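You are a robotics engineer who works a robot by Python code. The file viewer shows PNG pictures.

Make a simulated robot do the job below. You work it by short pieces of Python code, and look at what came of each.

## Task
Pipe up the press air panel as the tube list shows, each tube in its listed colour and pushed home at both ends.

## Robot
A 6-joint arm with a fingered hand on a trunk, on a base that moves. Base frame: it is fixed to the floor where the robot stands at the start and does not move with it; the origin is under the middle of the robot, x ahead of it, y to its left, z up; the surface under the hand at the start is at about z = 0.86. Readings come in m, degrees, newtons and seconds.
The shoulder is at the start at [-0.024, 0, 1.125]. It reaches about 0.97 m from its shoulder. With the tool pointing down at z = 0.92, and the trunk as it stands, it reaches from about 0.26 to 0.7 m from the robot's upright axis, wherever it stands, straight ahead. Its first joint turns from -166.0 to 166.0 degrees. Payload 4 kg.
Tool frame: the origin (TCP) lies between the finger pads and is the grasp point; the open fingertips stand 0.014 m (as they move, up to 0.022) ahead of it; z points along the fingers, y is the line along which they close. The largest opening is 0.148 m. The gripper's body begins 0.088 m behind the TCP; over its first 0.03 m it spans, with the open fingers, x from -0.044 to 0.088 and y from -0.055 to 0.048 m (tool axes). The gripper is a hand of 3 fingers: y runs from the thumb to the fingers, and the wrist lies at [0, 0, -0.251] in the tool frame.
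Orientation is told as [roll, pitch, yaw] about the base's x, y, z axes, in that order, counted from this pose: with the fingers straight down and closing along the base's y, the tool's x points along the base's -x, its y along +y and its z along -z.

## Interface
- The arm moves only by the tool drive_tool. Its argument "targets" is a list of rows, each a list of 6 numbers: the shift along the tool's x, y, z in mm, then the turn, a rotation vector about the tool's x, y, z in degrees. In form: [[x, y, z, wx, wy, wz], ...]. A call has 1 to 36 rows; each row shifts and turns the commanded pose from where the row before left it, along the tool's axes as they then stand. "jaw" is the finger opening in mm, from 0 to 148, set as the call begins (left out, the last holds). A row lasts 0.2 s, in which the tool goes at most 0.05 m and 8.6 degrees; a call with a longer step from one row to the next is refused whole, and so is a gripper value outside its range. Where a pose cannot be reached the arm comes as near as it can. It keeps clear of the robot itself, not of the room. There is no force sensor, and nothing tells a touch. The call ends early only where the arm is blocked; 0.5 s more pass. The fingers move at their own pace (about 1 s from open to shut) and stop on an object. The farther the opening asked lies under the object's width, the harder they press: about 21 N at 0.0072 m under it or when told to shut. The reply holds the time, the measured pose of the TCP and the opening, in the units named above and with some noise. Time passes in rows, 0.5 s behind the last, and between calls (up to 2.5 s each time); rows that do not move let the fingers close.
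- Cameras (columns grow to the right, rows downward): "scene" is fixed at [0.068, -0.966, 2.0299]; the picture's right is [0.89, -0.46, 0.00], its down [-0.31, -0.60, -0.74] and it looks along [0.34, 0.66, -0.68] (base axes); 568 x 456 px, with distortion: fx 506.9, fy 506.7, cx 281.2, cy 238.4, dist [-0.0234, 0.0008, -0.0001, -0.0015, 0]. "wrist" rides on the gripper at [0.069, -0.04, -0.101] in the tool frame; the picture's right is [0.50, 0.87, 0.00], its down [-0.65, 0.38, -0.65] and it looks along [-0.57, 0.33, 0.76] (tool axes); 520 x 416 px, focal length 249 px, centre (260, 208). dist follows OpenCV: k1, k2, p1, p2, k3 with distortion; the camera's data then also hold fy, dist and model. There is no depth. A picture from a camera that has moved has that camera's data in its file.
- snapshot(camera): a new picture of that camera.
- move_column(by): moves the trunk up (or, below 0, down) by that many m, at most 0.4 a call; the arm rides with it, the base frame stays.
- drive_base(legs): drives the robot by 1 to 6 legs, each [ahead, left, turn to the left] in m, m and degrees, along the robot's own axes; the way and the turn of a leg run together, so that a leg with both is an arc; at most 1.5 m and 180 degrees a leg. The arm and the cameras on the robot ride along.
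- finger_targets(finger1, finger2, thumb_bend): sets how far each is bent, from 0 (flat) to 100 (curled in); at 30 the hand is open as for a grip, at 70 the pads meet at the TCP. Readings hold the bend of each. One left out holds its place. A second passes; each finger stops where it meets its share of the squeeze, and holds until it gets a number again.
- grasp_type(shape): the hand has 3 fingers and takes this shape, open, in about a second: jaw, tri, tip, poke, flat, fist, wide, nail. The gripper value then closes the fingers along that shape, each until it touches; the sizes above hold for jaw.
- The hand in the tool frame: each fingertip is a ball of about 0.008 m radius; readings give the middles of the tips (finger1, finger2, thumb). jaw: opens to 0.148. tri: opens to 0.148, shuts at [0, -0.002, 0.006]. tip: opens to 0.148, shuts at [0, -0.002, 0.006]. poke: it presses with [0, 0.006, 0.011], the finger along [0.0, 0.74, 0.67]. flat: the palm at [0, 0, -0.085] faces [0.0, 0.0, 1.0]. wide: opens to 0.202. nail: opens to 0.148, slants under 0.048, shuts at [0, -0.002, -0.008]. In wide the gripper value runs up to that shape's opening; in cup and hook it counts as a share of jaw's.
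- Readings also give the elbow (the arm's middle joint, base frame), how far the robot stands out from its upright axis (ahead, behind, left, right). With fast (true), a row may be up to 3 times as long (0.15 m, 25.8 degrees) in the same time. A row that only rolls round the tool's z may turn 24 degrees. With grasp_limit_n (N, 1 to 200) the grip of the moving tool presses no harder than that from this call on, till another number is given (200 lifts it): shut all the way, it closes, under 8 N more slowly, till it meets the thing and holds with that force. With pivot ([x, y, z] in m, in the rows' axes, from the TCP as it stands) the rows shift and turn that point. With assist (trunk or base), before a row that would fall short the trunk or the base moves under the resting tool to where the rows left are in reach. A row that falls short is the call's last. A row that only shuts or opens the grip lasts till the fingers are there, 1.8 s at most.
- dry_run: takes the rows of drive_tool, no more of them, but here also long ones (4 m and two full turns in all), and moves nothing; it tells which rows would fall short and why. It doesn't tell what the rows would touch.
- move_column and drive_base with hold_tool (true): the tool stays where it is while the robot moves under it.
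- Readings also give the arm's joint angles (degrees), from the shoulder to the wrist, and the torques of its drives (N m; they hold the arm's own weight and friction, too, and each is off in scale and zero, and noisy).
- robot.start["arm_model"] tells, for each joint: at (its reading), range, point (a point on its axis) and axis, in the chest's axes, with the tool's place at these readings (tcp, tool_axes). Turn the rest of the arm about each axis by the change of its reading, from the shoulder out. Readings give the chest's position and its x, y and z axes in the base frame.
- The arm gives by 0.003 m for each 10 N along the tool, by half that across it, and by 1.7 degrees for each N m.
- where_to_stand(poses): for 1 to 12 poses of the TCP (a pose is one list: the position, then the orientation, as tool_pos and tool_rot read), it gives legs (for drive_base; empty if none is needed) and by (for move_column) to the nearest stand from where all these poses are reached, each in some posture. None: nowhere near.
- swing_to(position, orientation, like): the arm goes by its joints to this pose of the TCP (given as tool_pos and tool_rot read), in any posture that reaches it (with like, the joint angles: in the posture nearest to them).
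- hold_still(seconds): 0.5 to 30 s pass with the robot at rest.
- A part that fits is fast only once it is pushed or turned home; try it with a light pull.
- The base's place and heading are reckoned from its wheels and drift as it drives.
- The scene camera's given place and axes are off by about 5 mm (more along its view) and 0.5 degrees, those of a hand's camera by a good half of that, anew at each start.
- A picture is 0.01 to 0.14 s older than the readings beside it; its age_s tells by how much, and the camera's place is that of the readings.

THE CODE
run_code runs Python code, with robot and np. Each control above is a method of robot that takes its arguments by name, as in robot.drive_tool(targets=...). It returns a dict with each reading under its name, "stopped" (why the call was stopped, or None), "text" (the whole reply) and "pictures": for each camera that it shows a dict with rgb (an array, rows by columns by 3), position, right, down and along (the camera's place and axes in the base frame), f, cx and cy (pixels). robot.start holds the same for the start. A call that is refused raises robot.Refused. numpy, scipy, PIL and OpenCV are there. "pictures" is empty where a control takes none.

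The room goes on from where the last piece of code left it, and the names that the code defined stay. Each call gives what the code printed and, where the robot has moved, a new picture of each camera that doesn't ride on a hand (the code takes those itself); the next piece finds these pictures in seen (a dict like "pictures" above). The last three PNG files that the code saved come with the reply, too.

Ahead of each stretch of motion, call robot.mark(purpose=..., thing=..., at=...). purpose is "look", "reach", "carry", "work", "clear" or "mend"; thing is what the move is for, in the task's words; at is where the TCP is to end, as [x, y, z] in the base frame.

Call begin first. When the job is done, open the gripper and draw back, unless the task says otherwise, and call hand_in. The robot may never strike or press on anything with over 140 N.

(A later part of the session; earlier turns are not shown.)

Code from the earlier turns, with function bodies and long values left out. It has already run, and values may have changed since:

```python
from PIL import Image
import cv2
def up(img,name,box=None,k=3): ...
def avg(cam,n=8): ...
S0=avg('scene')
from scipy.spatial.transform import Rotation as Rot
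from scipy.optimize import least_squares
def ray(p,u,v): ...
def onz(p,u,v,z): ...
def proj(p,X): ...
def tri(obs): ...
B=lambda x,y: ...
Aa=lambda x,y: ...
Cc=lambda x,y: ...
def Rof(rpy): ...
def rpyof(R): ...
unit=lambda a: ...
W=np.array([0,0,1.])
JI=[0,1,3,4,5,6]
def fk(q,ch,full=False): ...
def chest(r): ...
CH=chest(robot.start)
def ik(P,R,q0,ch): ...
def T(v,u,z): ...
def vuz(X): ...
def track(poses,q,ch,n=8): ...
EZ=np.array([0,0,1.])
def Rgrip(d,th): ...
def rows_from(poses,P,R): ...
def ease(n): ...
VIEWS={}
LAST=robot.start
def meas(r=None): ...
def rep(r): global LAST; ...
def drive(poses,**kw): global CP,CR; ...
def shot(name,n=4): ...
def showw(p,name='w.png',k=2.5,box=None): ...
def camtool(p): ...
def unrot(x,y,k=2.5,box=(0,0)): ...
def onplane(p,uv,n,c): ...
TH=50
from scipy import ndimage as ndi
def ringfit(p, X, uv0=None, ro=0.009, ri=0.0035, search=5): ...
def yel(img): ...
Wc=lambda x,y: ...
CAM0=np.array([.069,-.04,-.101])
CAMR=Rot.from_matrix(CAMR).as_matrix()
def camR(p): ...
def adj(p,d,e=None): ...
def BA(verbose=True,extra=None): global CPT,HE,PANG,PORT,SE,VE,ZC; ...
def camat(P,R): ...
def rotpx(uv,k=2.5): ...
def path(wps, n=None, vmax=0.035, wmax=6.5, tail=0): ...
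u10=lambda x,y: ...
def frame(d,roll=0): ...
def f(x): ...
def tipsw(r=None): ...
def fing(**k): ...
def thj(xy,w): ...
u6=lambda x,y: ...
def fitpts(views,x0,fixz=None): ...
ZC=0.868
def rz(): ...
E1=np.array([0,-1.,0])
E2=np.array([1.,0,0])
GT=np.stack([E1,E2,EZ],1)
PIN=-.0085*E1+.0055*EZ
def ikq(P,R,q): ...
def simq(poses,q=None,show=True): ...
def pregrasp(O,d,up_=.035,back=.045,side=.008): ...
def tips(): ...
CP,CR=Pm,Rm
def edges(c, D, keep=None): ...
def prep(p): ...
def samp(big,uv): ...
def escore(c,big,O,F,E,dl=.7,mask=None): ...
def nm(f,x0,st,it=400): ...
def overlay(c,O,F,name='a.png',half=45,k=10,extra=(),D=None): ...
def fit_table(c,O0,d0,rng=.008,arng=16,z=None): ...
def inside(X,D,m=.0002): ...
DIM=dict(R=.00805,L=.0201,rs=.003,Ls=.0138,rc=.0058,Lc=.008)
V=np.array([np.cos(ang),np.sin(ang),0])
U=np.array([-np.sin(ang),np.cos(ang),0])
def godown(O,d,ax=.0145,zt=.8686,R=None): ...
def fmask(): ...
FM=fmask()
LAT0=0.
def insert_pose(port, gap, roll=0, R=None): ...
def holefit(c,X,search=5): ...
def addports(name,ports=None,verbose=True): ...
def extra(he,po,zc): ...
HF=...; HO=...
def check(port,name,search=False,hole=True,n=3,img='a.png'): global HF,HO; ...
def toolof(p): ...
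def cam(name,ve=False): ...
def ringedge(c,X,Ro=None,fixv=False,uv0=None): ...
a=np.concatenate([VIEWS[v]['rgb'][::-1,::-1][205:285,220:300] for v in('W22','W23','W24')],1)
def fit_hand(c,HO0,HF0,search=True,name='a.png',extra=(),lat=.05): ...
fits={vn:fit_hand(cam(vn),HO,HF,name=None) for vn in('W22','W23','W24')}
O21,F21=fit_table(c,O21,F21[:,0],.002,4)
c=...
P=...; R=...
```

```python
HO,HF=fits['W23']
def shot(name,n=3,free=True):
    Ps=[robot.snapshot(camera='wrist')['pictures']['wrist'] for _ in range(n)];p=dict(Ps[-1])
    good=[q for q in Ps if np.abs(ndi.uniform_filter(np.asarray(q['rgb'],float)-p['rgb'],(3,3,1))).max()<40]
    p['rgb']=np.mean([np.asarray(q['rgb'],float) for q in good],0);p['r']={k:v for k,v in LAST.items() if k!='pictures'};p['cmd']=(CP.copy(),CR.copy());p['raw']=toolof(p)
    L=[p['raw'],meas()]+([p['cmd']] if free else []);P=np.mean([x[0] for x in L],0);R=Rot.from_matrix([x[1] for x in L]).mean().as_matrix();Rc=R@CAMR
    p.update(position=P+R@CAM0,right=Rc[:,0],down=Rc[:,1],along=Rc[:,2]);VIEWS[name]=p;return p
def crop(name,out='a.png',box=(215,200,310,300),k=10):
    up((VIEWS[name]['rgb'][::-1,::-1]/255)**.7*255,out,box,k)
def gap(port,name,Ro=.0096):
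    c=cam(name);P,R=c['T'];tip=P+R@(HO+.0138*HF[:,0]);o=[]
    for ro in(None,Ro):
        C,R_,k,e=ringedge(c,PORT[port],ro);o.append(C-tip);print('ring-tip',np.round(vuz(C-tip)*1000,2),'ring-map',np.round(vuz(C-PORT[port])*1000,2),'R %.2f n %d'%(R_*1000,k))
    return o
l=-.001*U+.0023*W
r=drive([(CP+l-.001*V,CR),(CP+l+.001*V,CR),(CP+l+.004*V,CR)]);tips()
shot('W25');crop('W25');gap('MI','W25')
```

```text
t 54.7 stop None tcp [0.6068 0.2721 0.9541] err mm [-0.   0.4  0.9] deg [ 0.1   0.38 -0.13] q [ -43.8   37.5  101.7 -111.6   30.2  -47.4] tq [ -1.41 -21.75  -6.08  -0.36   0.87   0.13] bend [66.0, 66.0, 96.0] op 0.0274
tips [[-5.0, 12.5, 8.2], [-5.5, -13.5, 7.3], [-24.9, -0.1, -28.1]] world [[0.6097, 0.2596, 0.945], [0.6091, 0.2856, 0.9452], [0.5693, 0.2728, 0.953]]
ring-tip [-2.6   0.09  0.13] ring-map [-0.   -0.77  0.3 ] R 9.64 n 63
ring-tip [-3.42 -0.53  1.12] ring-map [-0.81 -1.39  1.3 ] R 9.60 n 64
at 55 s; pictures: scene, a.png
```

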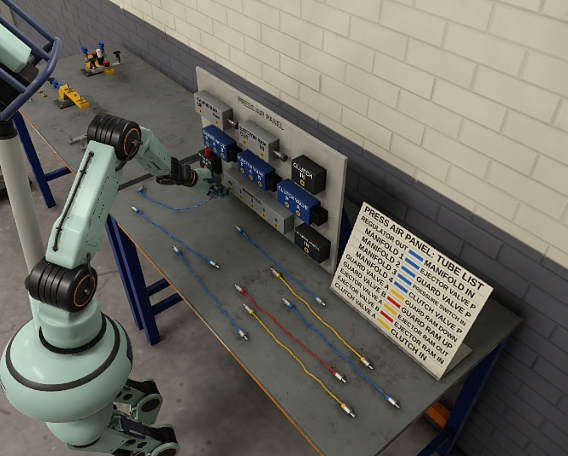

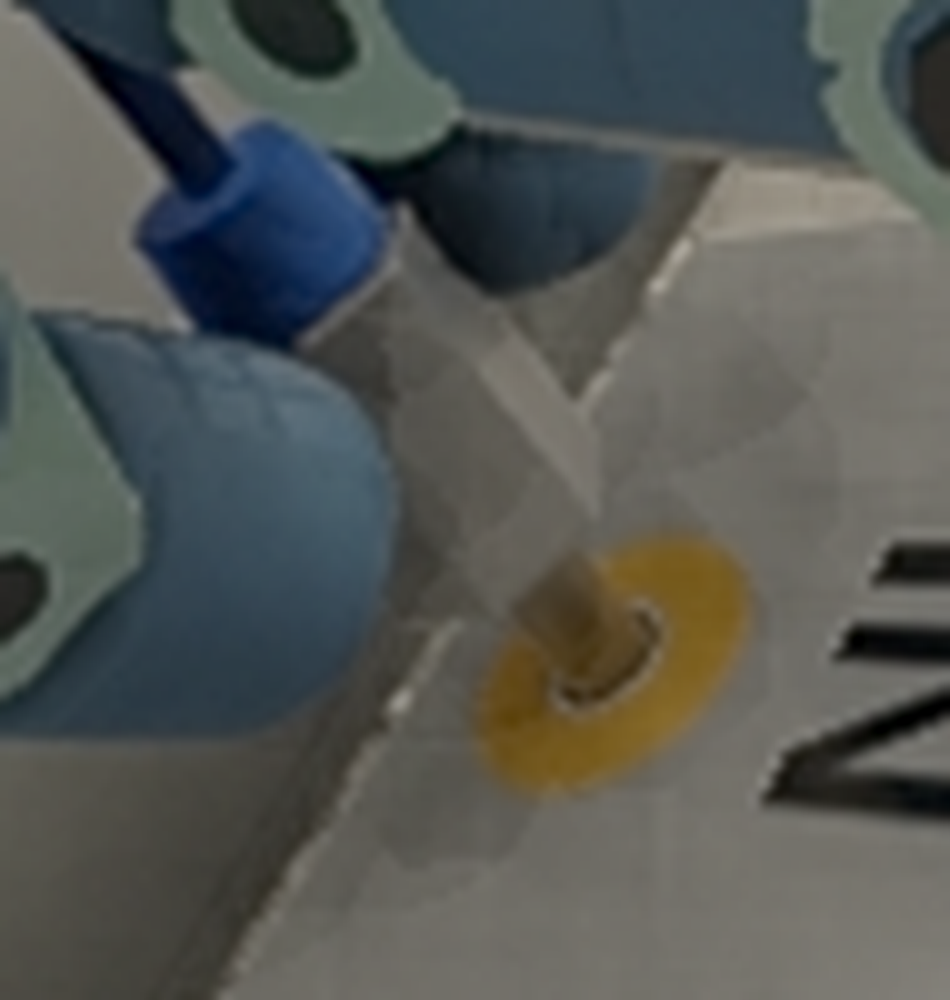

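```python
r=drive([(CP+k*V,CR) for k in(.004,.008,.011,.0135)]);tips()
shot('W26',free=False);crop('W26')
```

```text
t 55.9 stop None tcp [0.6172 0.2711 0.9542] err mm [-3.1 -0.6  1. ] deg [ 0.3   0.18 -0.13] q [ -43.1   38.4   99.3 -109.9   29.3  -49.9] tq [ -0.4  -20.32  -6.86  -0.52   0.86   0.12] bend [67.0, 66.0, 94.0] op 0.027
tips [[-5.0, 11.9, 7.1], [-5.7, -13.3, 7.8], [-24.9, -0.1, -28.1]] world [[0.6193, 0.2592, 0.9458], [0.6198, 0.2844, 0.9449], [0.5797, 0.2718, 0.9529]]
at 56 s; pictures: scene, a.png
```

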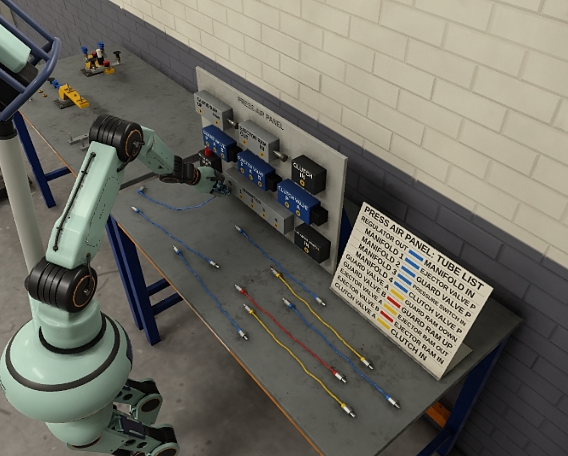

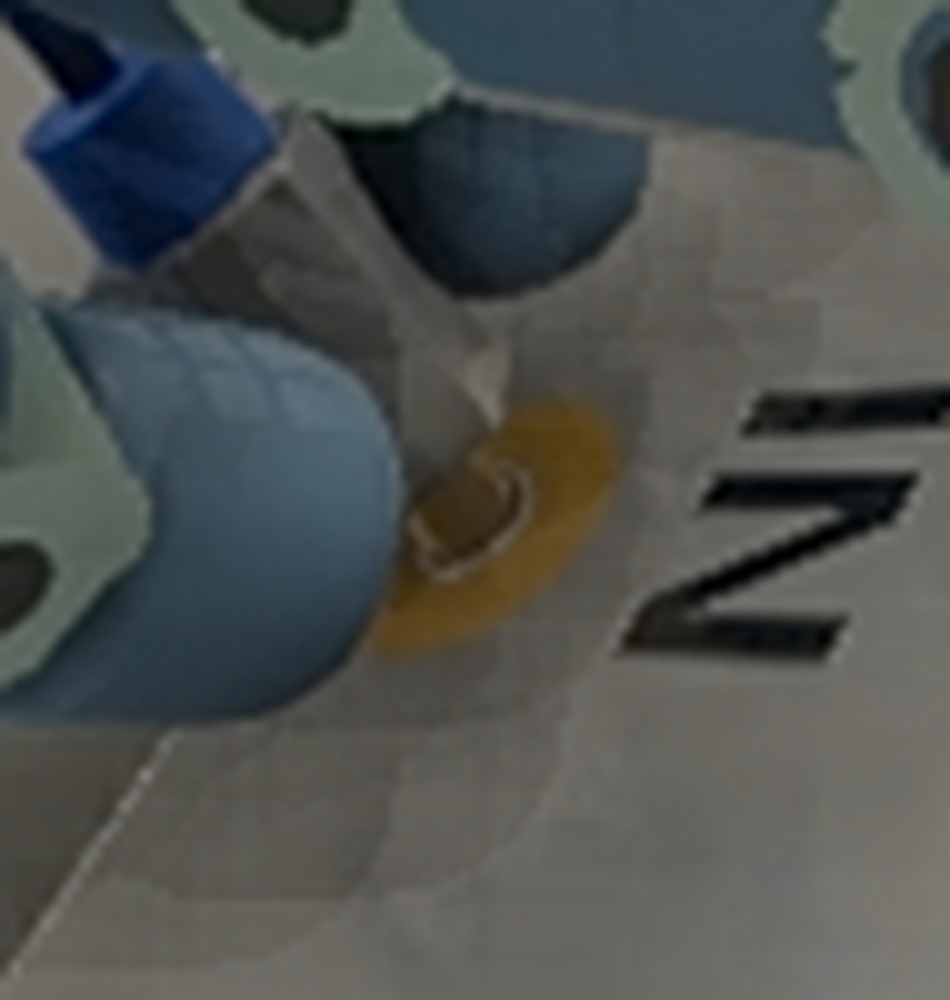

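```python
def jac(q):
    q=np.array(q,float);p0,r0=fk(q,CH);J=[]
    for i in JI:
        q2=q.copy();q2[i]+=.1;p,r=fk(q2,CH);J.append((p-p0)/np.radians(.1))
    return np.array(J)
def force(r1,r0):
    J=jac(r1['joint angles']);dt=(np.array(r1['joint torques'])-r0['joint torques'])[JI];w=1/np.array([.2,.4,.25,.05,.05,.04])
    return vuz(np.linalg.lstsq(J*w[:,None],dt*w,rcond=None)[0])
print('force by the hand',force(VIEWS['W26']['r'],VIEWS['W25']['r']),force(VIEWS['W26']['r'],VIEWS['W24']['r']))
def fit_port(name,port,d0=.008,img='a.png',mask=True):
    # plug on (or near) the port's axis: how far its shoulder stands off the face
    c=cam(name);big=prep(c);C=ringedge(c,PORT[port])[0];F0=frame(V)
    def pose(x):
        F=F0@Rot.from_rotvec(x[1:4]).as_matrix();return C+x[4]*U+x[5]*W-x[0]*F[:,0],F
    def mk(x):
        O,F=pose(x);E=edges((c['position']-O)@F,DIM);X=O+E[0]@F.T;uv=np.round(proj(c,X)).astype(int);return E,(1.-FM[uv[:,1],uv[:,0]]*mask)*((X-C)@V<-.0003)
    sc=lambda x,E,m,dl=.7:escore(c,big,*pose(x),E,dl,m)-.1*((x[4]/.0005)**2+(x[5]/.0005)**2)-.02*((x[2]/.03)**2+(x[3]/.03)**2)
    out=[]
    for d_ in np.arange(-.001,.013,.001):
        x=np.array([d_,0,0,0,0,0]);E,m=mk(x);out.append((sc(x,E,m,1.2),d_))
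    res=[]
    for _,d_ in sorted(out,reverse=True)[:3]:
        x=np.array([d_,0,0,0,0,0])
        for it in range(2):E,m=mk(x);x,s=nm(lambda y:sc(y,E,m),x,[.0005,.05,.02,.02,.0002,.0002])
        res.append((s,x))
    s,x=max(res,key=lambda t:t[0]);O,F=pose(x);P,R=c['T'];mid=P+R@np.mean(c['r']['fingertips'][:2],0)
    print('shoulder off face %.1f mm'%(x[0]*1000),'roll,pitch,yaw',np.round(np.degrees(x[1:4]),1),'score %.2f'%s,'pinch in plug',np.round((mid-O)@F*1000,1),'ring-map',np.round(vuz(C-PORT[port])*1000,1))
    if img:overlay(c,O,F,img,extra=[C])
    return x[0],O,F
fit_port('W25','MI',img='b.png');fit_port('W26','MI');
```

```text
force by the hand [ 5.3841  0.7739 -3.2668] [ 5.1861  0.504  -1.8447]
shoulder off face 11.9 mm roll,pitch,yaw [-1.1  0.3 -0.5] score 5.63 pinch in plug [-17.8  -0.    3.5] ring-map [-0.  -0.8  0.3]
shoulder off face 7.5 mm roll,pitch,yaw [ 0.8 -3.6 -0.3] score 5.97 pinch in plug [-10.8  -0.7   7.6] ring-map [-0.  -0.  -1.6]
at 56 s; pictures: b.png, a.png
```

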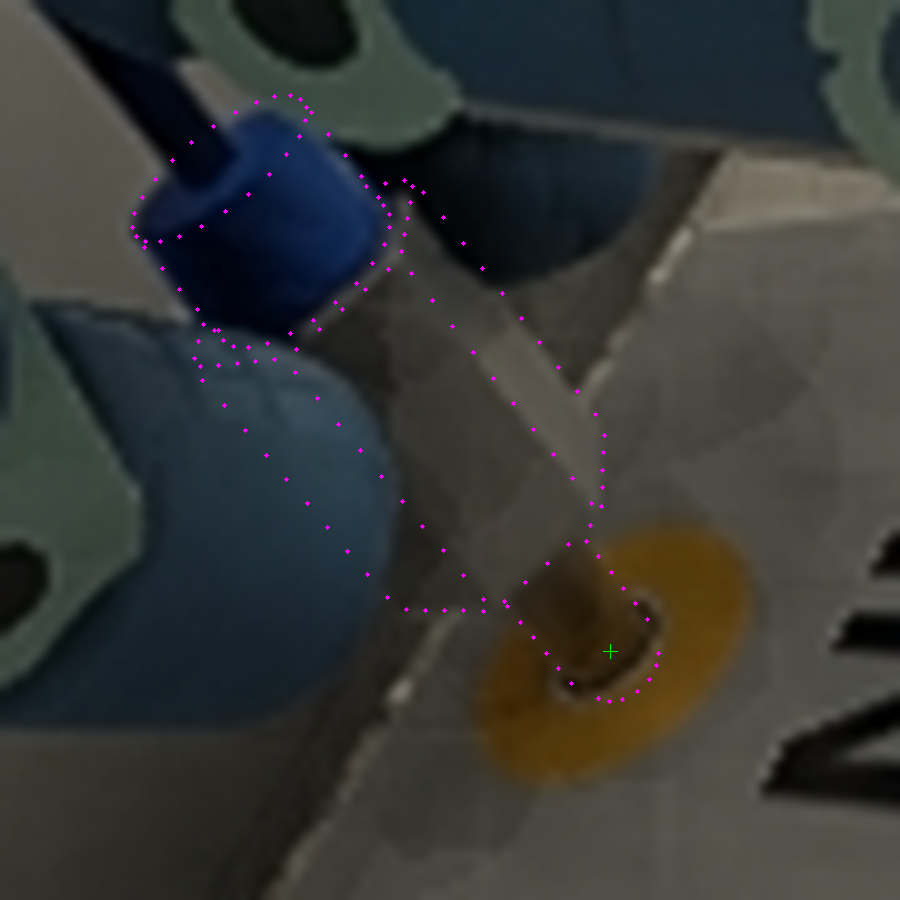

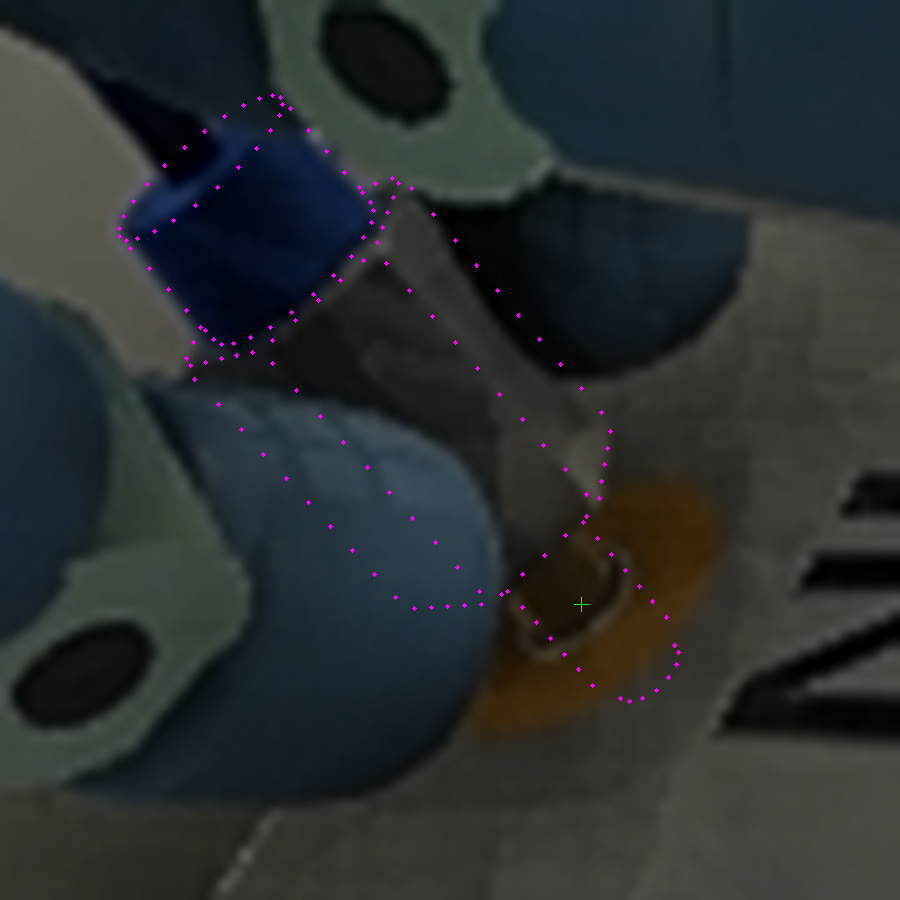

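```python
dd,Opl,Fpl=fit_port('W26','MI',img=None)
Cax=PORT['MI']+np.array([0,0,-.0003])
FORK=-.0063*E1+.006*EZ
r=fing(finger1=62.5,finger2=62.5)
shot('W27',2);fit_port('W27','MI',img='b.png',mask=False)
Pf=Cax-(dd+.028+.0095)*V-CR@FORK;print(vuz(Pf-CP))
r=drive(path([(Pf,CR,3)]));tips()
shot('W28',2);crop('W28',box=(190,170,320,300),k=8)
```

```text
shoulder off face 7.5 mm roll,pitch,yaw [ 0.8 -3.6 -0.3] score 5.97 pinch in plug [-10.8  -0.7   7.6] ring-map [-0.  -0.  -1.6]
t 57.1 stop None tcp [0.6198 0.272  0.9533] err mm [-0.5  0.2  0.1] deg [ 0.3   0.18 -0.13] q [ -43.1   38.7   99.1 -110.1   29.2  -49.8] tq [ -1.87 -21.68  -5.7   -0.25   0.6    0.08] bend [62.0, 62.0, 95.0] op 0.0267
tips [[-11.0, 19.7, 6.1], [-10.8, -20.0, 6.1], [-24.9, -0.1, -28.1]] world [[0.6172, 0.2524, 0.9408], [0.618, 0.2921, 0.9412], [0.5823, 0.2727, 0.952]]
shoulder off face 7.1 mm roll,pitch,yaw [-1.3 -3.2 -0.6] score 5.82 pinch in plug [-13.5  -0.3   1.4] ring-map [-0.  -0.9 -0.1]
[-0.0272  0.0015 -0.0041]
t 58.3 stop None tcp [0.5938 0.2712 0.9494] err mm [ 0.7 -2.   0.4] deg [ 0.3   0.18 -0.13] q [ -44.6   36.9  104.2 -113.8   31.4  -44.2] tq [ -1.96 -20.55  -5.5   -0.29   0.8    0.11] bend [62.0, 62.0, 96.0] op 0.0264
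tips [[-11.0, 19.7, 6.1], [-10.8, -20.0, 6.1], [-24.9, -0.1, -28.1]] world [[0.5912, 0.2516, 0.9369], [0.5919, 0.2913, 0.9373], [0.5563, 0.2719, 0.9481]]
at 58 s; pictures: scene, b.png, a.png
```

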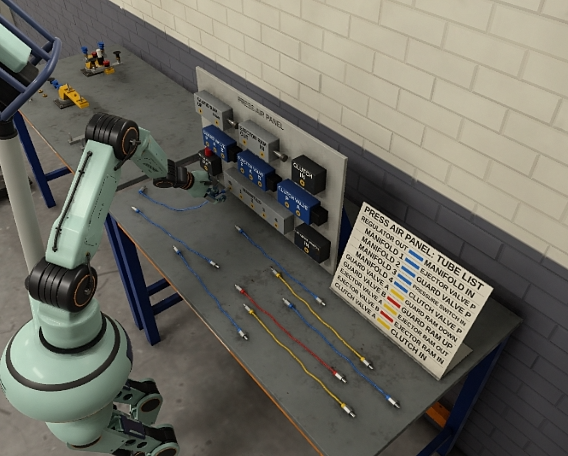

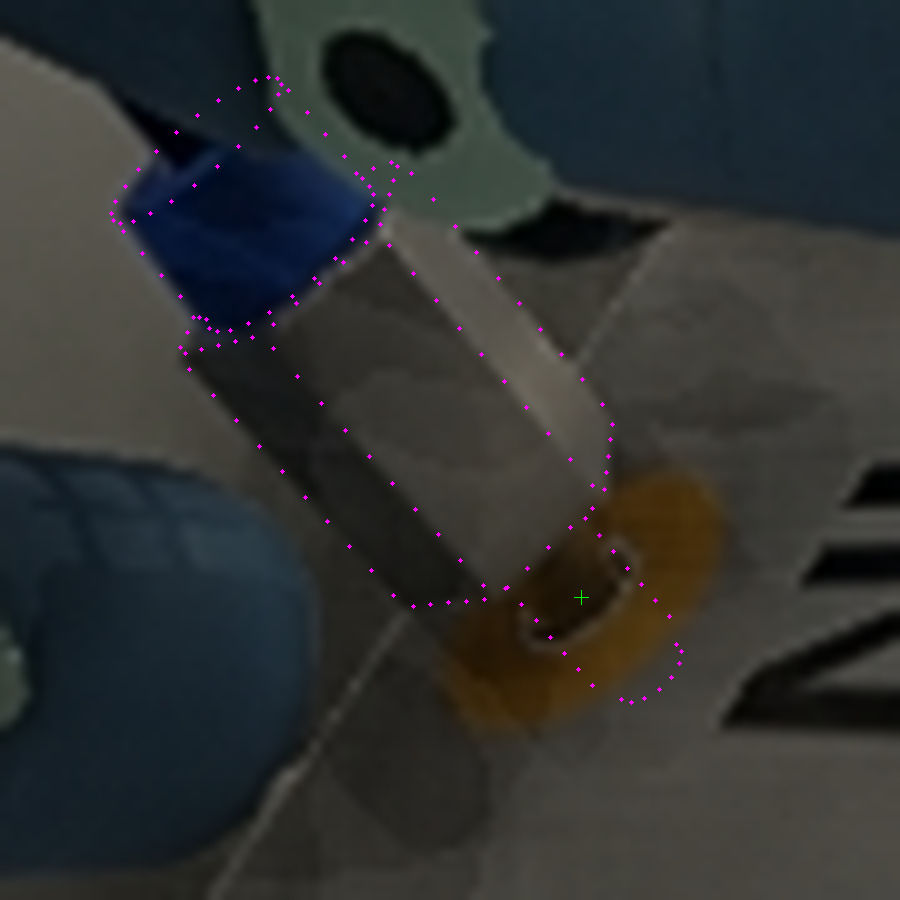

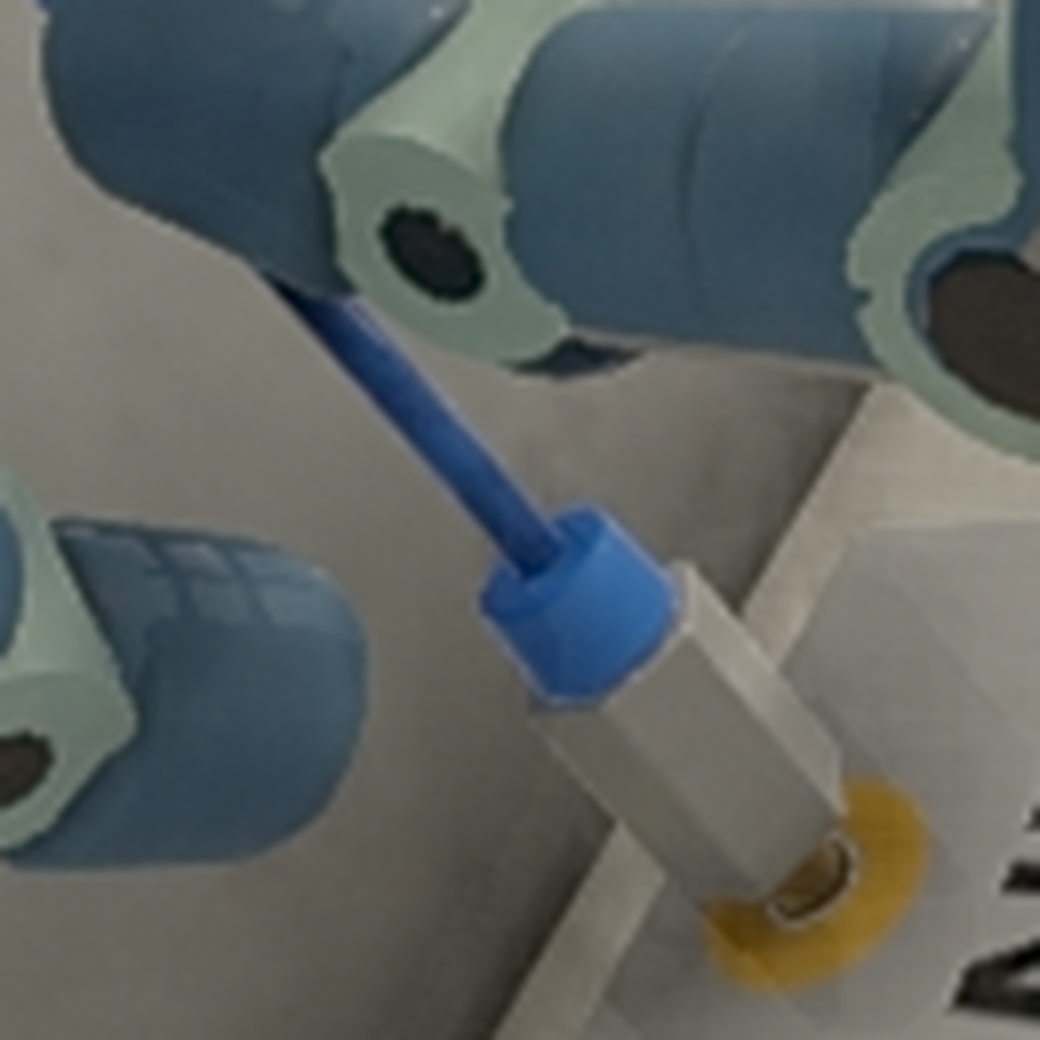

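```python
r=fing(finger1=67.5,finger2=67.5);r0=r
l=-.0015*W+.0005*U
r=drive([(CP+l+k*V,CR) for k in(.002,.005,.008,.010)]);tips();print(force(r,r0))
shot('W29',2,free=False);fit_port('W29','MI',mask=True);
```

```text
t 59.2 stop None tcp [0.5941 0.2714 0.9497] err mm [ 1.  -1.9  0.7] deg [ 0.3   0.18 -0.13] q [ -44.6   36.9  104.1 -113.6   31.4  -44.4] tq [ -2.01 -20.59  -5.43  -0.28   0.73   0.07] bend [67.0, 67.0, 95.0] op 0.0253
tips [[-7.6, 12.4, 6.2], [-6.3, -11.6, 5.5], [-24.9, -0.1, -28.1]] world [[0.5939, 0.259, 0.9398], [0.5945, 0.283, 0.9414], [0.5566, 0.272, 0.9484]]
t 60.5 stop None tcp [0.6027 0.274  0.9477] err mm [-0.4  0.3  0.2] deg [ 0.1   0.38 -0.23] q [ -44.1   37.9  102.2 -112.7   30.7  -45.9] tq [ -1.69 -21.07  -6.24  -0.4    0.73   0.1 ] bend [67.0, 67.0, 96.0] op 0.0245
tips [[-6.7, 12.3, 4.8], [-6.2, -12.8, 6.5], [-24.9, -0.1, -28.1]] world [[0.6019, 0.2617, 0.9395], [0.6039, 0.2868, 0.9388], [0.5652, 0.2748, 0.9466]]
[ 2.1811  0.6466 -0.6163]
shoulder off face 6.6 mm roll,pitch,yaw [-3.  -2.2 -4.4] score 6.03 pinch in plug [-29.3  -1.3   0.2] ring-map [-0.  -1.  -0.2]
at 60 s; pictures: scene, a.png
```

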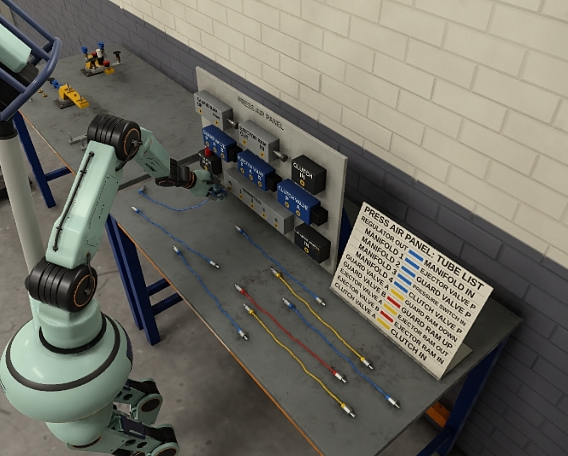

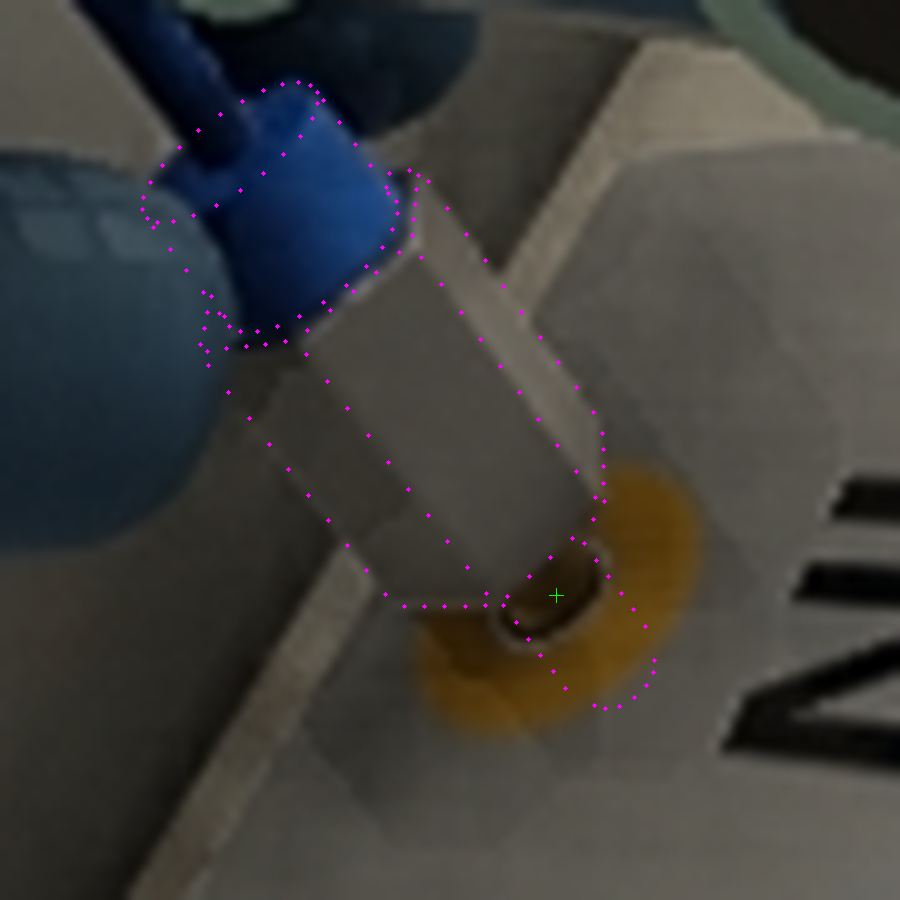

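```python
r=drive([(CP-.003*V-.0007*U,CR),(CP-.0065*V-.0014*U,CR)])
r=fing(finger1=70,finger2=70);r0=r
shot('W30',2);fit_port('W30','MI',img='b.png');
r=drive([(CP+k*V,CR) for k in(.003,.006,.009,.012)]);tips();print(force(r,r0))
shot('W31',2,free=False);fit_port('W31','MI');
```

```text
t 61.4 stop None tcp [0.5957 0.2714 0.9484] err mm [-0.9 -0.9  0.9] deg [ 0.2   0.18 -0.23] q [ -44.4   37.3  103.6 -113.7   31.2  -44.5] tq [ -1.72 -20.68  -5.82  -0.15   0.72   0.01] bend [68.0, 67.0, 95.0] op 0.0251
t 62.7 stop None tcp [0.5953 0.272  0.9483] err mm [-1.3 -0.3  0.8] deg [ 0.2   0.28 -0.33] q [ -44.5   37.2  103.8 -113.5   31.2  -44.6] tq [ -0.65 -21.28  -7.31  -0.5    1.12   0.06] bend [69.0, 69.0, 95.0] op 0.0287
tips [[-4.3, 8.4, 7.4], [-2.7, -8.0, 6.5], [-25.6, 0.3, -30.2]] world [[0.5981, 0.2636, 0.9402], [0.5987, 0.28, 0.9421], [0.5557, 0.2725, 0.9479]]
shoulder off face 5.1 mm roll,pitch,yaw [-3.2 -1.3 -2.4] score 5.71 pinch in plug [-35.1  -1.5   0.7] ring-map [-0.  -1.   0.2]
t 64.0 stop None tcp [0.6027 0.2712 0.9466] err mm [-5.9 -1.2 -0.9] deg [ 0.11  0.68 -0.13] q [ -43.9   38.   102.  -112.1   30.2  -46.6] tq [  1.49 -25.5  -11.4   -1.31   2.72   0.04] bend [69.0, 70.0, 97.0] op 0.0276
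tips [[-4.3, 9.9, 6.3], [-3.0, -6.2, 5.0], [-25.6, 0.3, -30.2]] world [[0.6046, 0.2612, 0.9392], [0.6047, 0.2773, 0.9411], [0.5631, 0.2715, 0.9465]]
[ 7.5926 -0.7175  4.7199]
shoulder off face -0.0 mm roll,pitch,yaw [-0.9  0.1 -0.7] score 5.68 pinch in plug [-34.7  -1.6   0.1] ring-map [-0.  -1.2 -0.6]
at 64 s; pictures: scene, b.png, a.png
```

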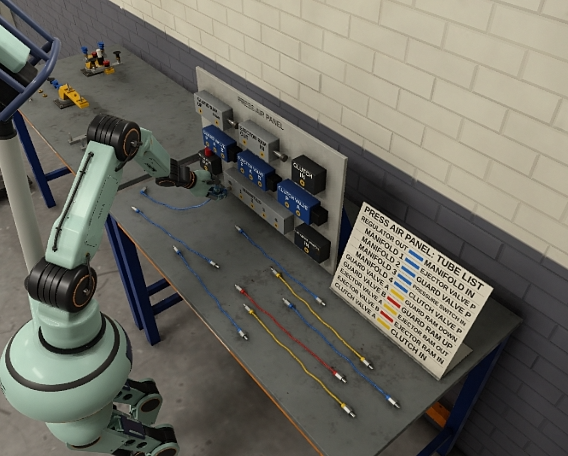

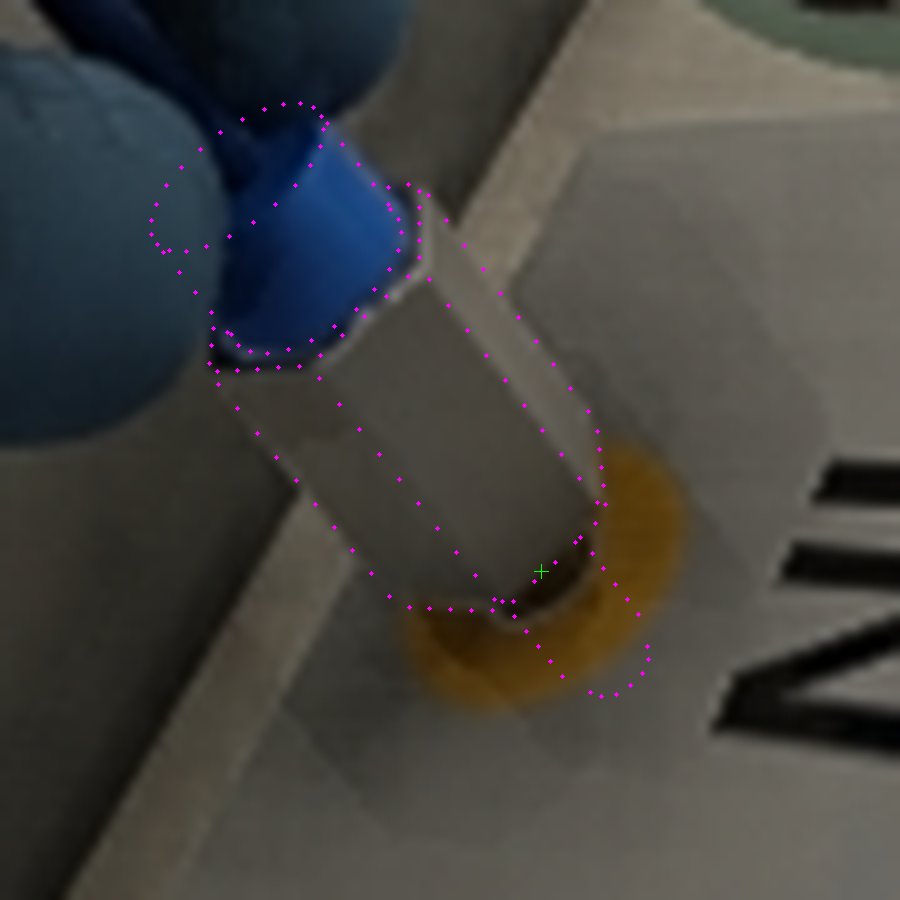

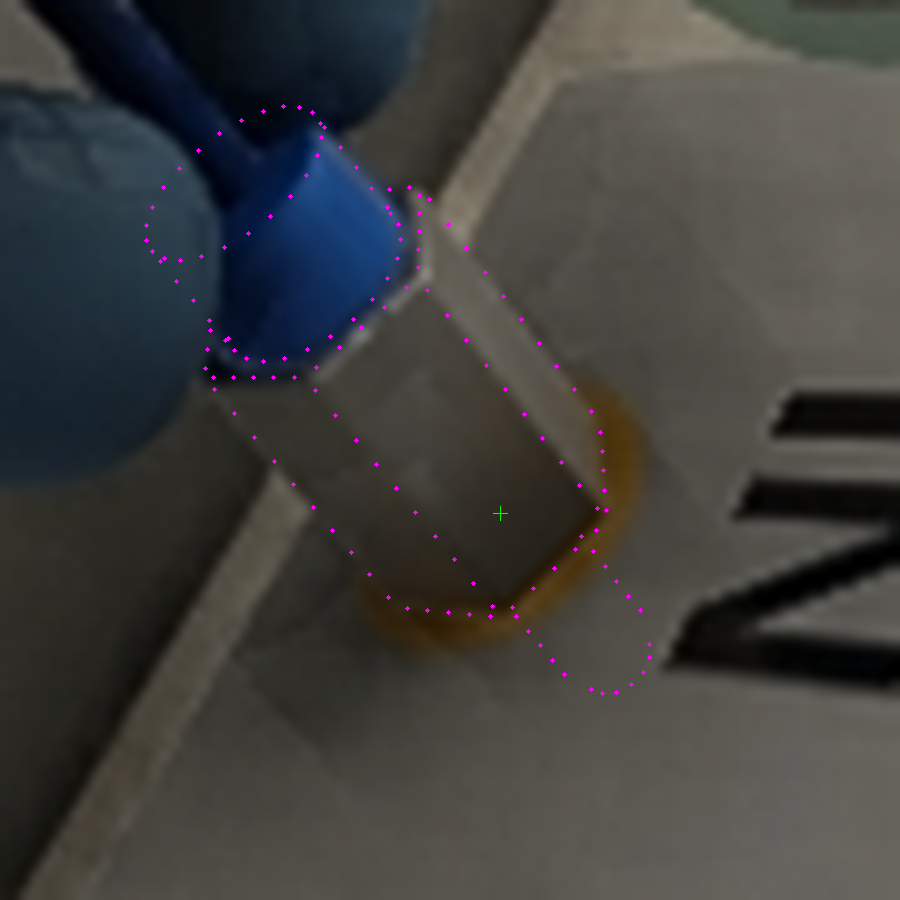

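```python
robot.mark(purpose='clear',thing='blue tube at MANIFOLD IN',at=[float(x) for x in CP-.04*V])
r=drive([(CP-k*V,CR) for k in(.005,.009,.013)]);tips();print(force(r,VIEWS['W28']['r']))
r=fing(finger1=62,finger2=62)
shot('W32',2);fit_port('W32','MI',mask=False);
S=avg('scene',4);up(S['rgb'],'s.png',(100,150,260,270),8)
```

```text
t 65.1 stop None tcp [0.5974 0.2719 0.9493] err mm [ 1.8 -0.4  1.8] deg [ 0.2   0.08 -0.13] q [ -44.4   37.2  103.7 -113.7   31.4  -44.4] tq [ -2.95 -19.27  -3.93  -0.02   0.21   0.15] bend [68.0, 68.0, 99.0] op 0.0271
tips [[-7.2, 7.4, 7.7], [-7.9, -8.8, 7.3], [-25.6, 0.3, -30.2]] world [[0.5987, 0.2645, 0.9388], [0.5982, 0.2807, 0.9386], [0.5578, 0.2722, 0.9488]]
[-3.3778  0.2945 -1.1536]
t 66.3 stop None tcp [0.5948 0.2724 0.9473] err mm [-0.8  0.1 -0.2] deg [ 0.2   0.18 -0.33] q [ -44.6   37.2  103.9 -113.7   31.4  -44.3] tq [ -1.6  -20.72  -5.48  -0.2    0.73   0.09] bend [62.0, 62.0, 94.0] op 0.0269
tips [[-10.6, 18.3, 6.0], [-10.8, -19.3, 5.7], [-23.9, -0.1, -29.2]] world [[0.5923, 0.2542, 0.9352], [0.5927, 0.2918, 0.9354], [0.5571, 0.2733, 0.9475]]
shoulder off face 0.5 mm roll,pitch,yaw [-1.  -1.2 -0.9] score 5.67 pinch in plug [-45.9   0.6  -4.1] ring-map [-0.  -1.1 -0.3]
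at 66 s; pictures: scene, a.png, s.png
```

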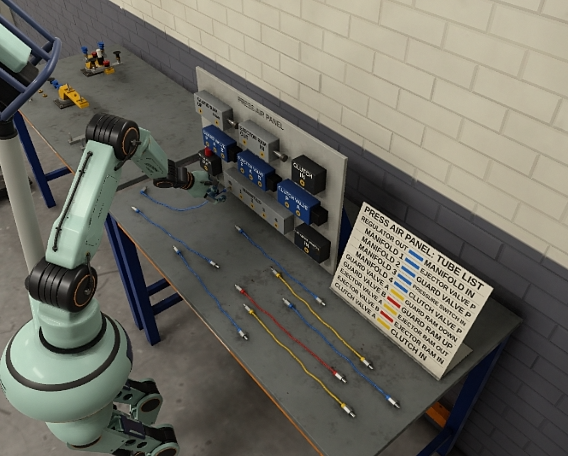

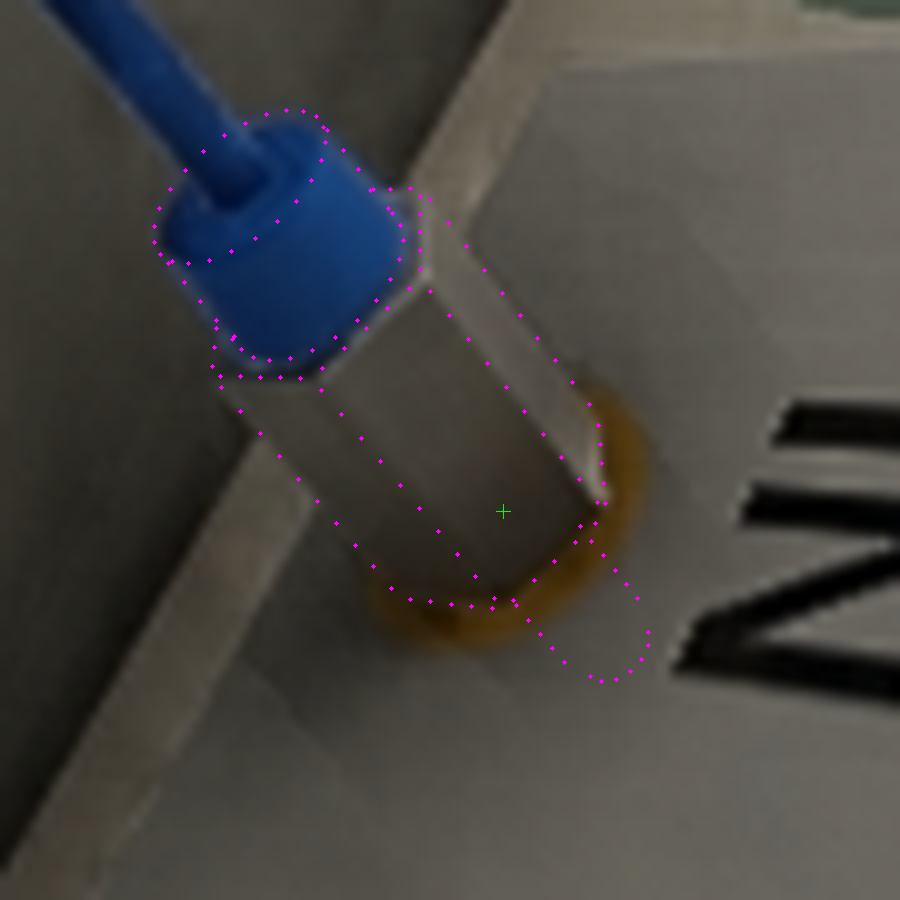

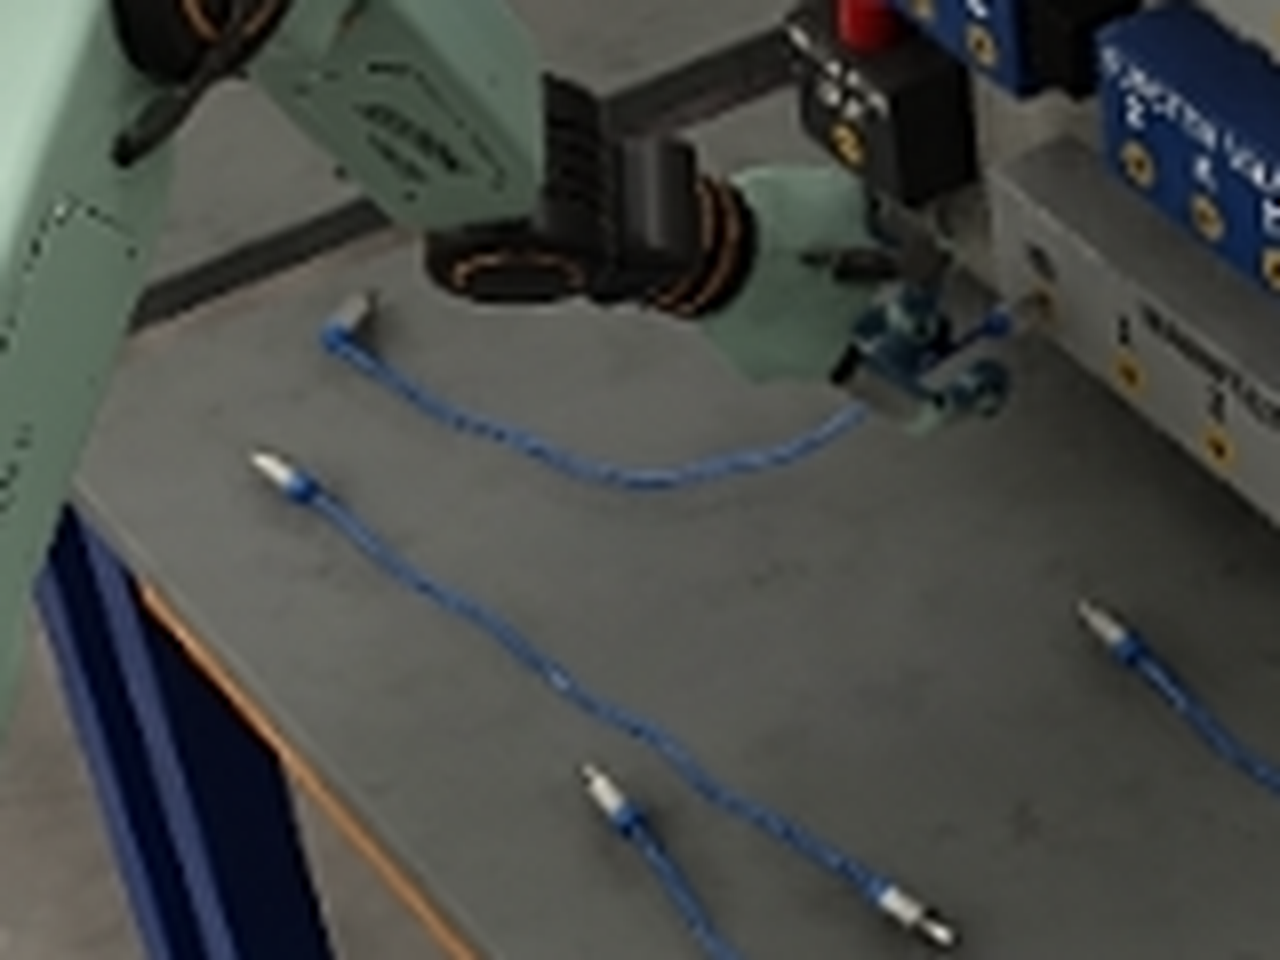

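```python
def scam(S): return adj(S,SE)
def sp(x,y,box,k,z=None,S=None): return onz(scam(S or S0),box[0]+x/k-.5,box[1]+y/k-.5,z or ZC)
def topview(S,name='t.png',vr=(.25,.72),ur=(-.7,.68),res=.001,z=None):
    c=scam(S);vv,uu=np.meshgrid(np.arange(vr[1],vr[0],-res),np.arange(ur[1],ur[0],-res),indexing='ij')
    X=vv[...,None]*V+uu[...,None]*U+(z or ZC)*W;uv=proj(c,X.reshape(-1,3)).reshape(*vv.shape,2).astype(np.float32)
    im=cv2.remap(((S['rgb']/255)**.8*255).astype(np.float32),uv[...,0],uv[...,1],cv2.INTER_CUBIC).clip(0,255).astype(np.uint8).copy()
    for u in np.arange(np.ceil(ur[0]*10),ur[1]*10)/10:
        x=int((ur[1]-u)/res);cv2.putText(im,'%.1f'%u,(x-10,im.shape[0]-4),0,.4,(255,255,255))
        for v in np.arange(np.ceil(vr[0]*10),vr[1]*10)/10:
            y=int((vr[1]-v)/res);cv2.drawMarker(im,(x,y),(255,255,255),cv2.MARKER_CROSS,6,1);cv2.putText(im,'%.1f'%v,(2,y+4),0,.4,(255,255,255))
    Image.fromarray(im).save(name)
topview(S,vr=(.25,.7),ur=(.0,.68),res=.0005);up(S['rgb'],'s.png',(130,175,170,205),25)
print(vuz(sp(335,338,(100,150),8)),vuz(sp(368,295,(100,150),8)))
```

```text
[0.4172 0.546  0.8677] [0.4455 0.5665 0.8677]
at 66 s; pictures: t.png, s.png
```

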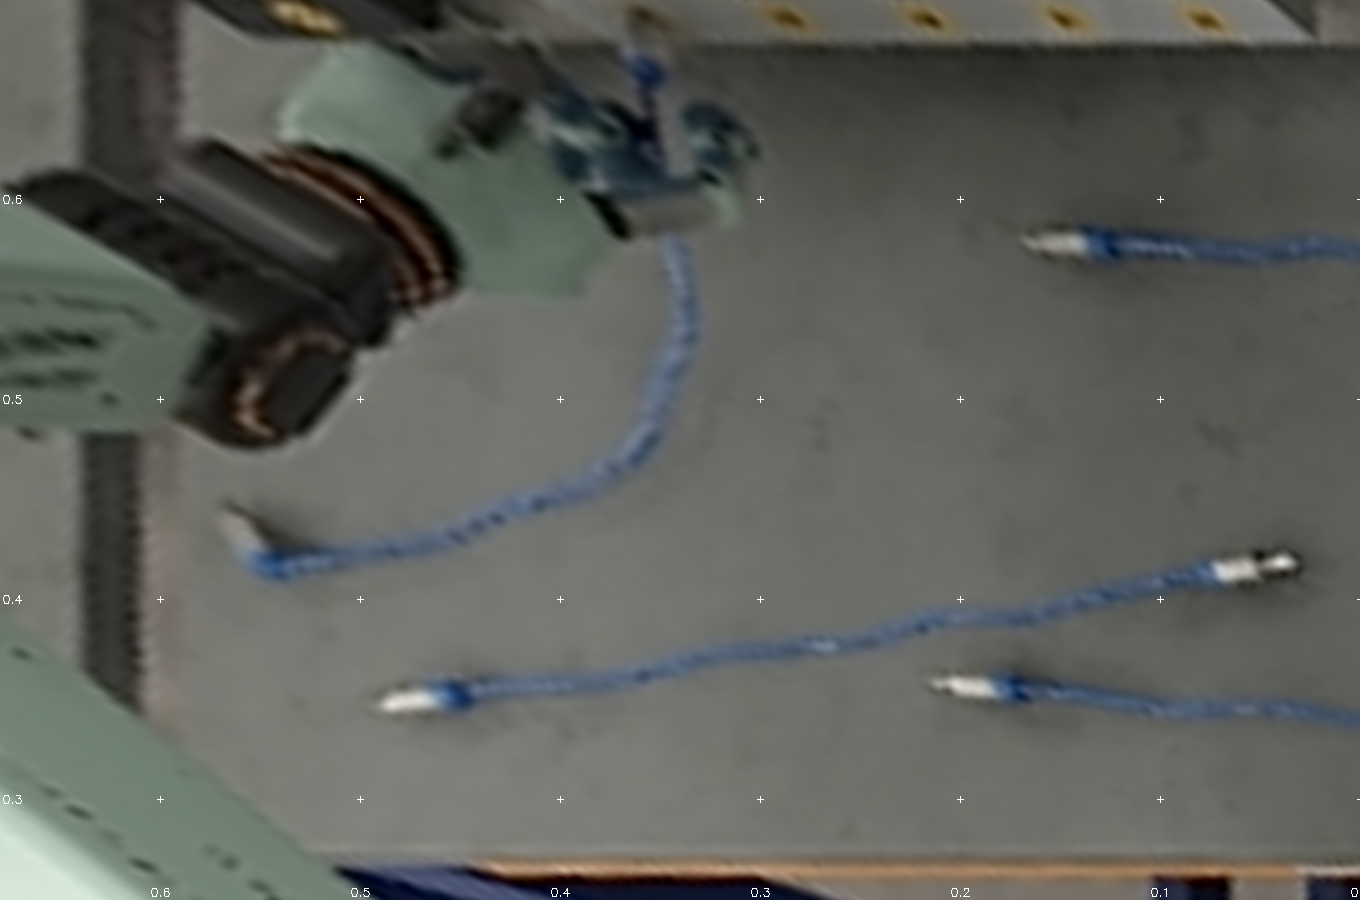

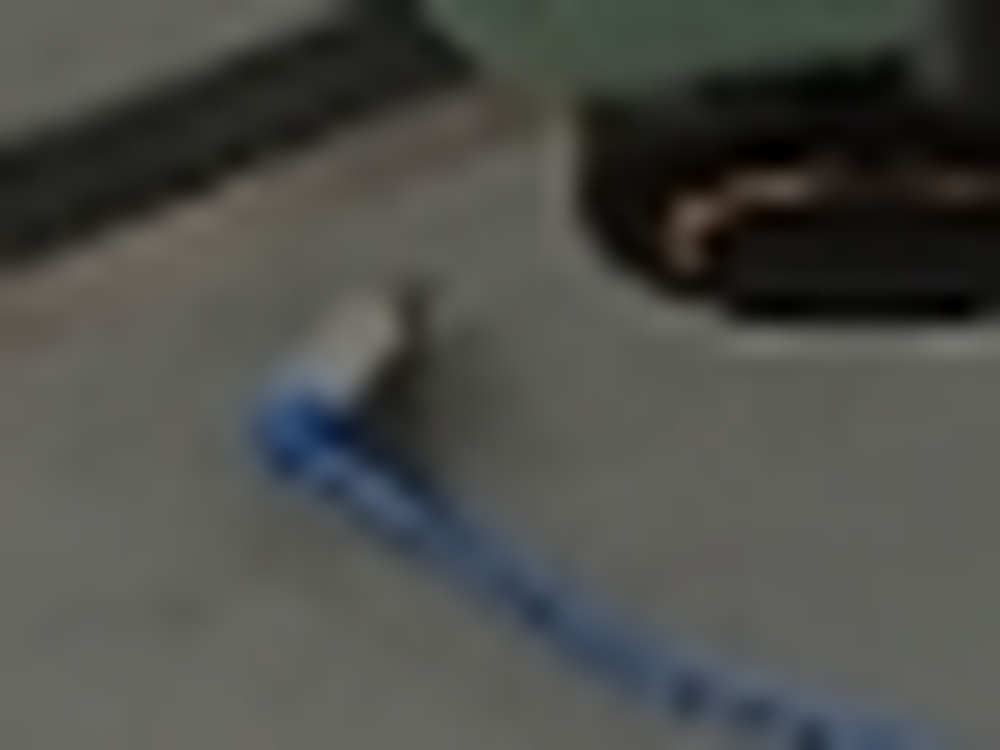

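```python
def dirv(deg): return np.cos(np.radians(deg))*V+np.sin(np.radians(deg))*U
def pregrasp(O,d,up_=.035,back=.05,side=.010):
    R=Rgrip(d,TH);return O-.014*d-R@PIN+up_*W-back*d+side*(R@E2),R
def qcheck(pl):
    Q=simq(pl,show=False)[:,JI];dq=np.abs(np.diff(Q,axis=0)).max(0)
    print('rows',len(pl),'q min',np.round(Q.min(0)),'max',np.round(Q.max(0)),'step',np.round(dq),'end',np.round(Q[-1]))
    assert np.abs(Q[:,3]).max()<160 and Q[:,4].min()>6 and Q[:,4].max()<113 and np.abs(Q[:,5]).max()<168 and Q[:,2].max()<145
    t=robot.dry_run(targets=rows_from(pl,CP,CR))['text'];assert t.startswith('every row'),t
d=dirv(33);O=T(.417,.546,ZC)+.024*d
Pn,Rn=pregrasp(O,d)
pl=path([(CP+.035*W-.025*V,CR,2),(Pn+.035*W-.02*d,Rn),(Pn,Rn,2)]);qcheck(pl)
robot.mark(purpose='reach',thing='blue tube, second end for REGULATOR OUT',at=[float(x) for x in O-.014*d+.013*W])
r=drive(pl)
shot('W33');c=cam('W33');showw(c);O,F=fit_table(c,O,d,.012,20);overlay(c,O,F)
```

```text
rows 16 q min [ -70.   31.  105. -132.   32.  -46.] max [ -45.   42.  115. -111.   33.  -33.] step [3. 2. 2. 3. 0. 2.] end [ -70.   42.  109. -132.   32.  -33.]
t 69.9 stop None tcp [0.3896 0.5153 0.9116] err mm [-0.3 -1.2 -1.1] deg [-0.11  0.17 -0.09] q [ -69.6   41.9  109.1 -132.2   32.2  -32.4] tq [ -2.32 -20.46  -4.85  -0.21   0.9    0.12] bend [62.0, 62.0, 94.0] op 0.0265
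plug [0.4368 0.5589 0.8677] dir 34.3 roll 0.1 score 6.43
at 70 s; pictures: scene, w.png, a.png
```

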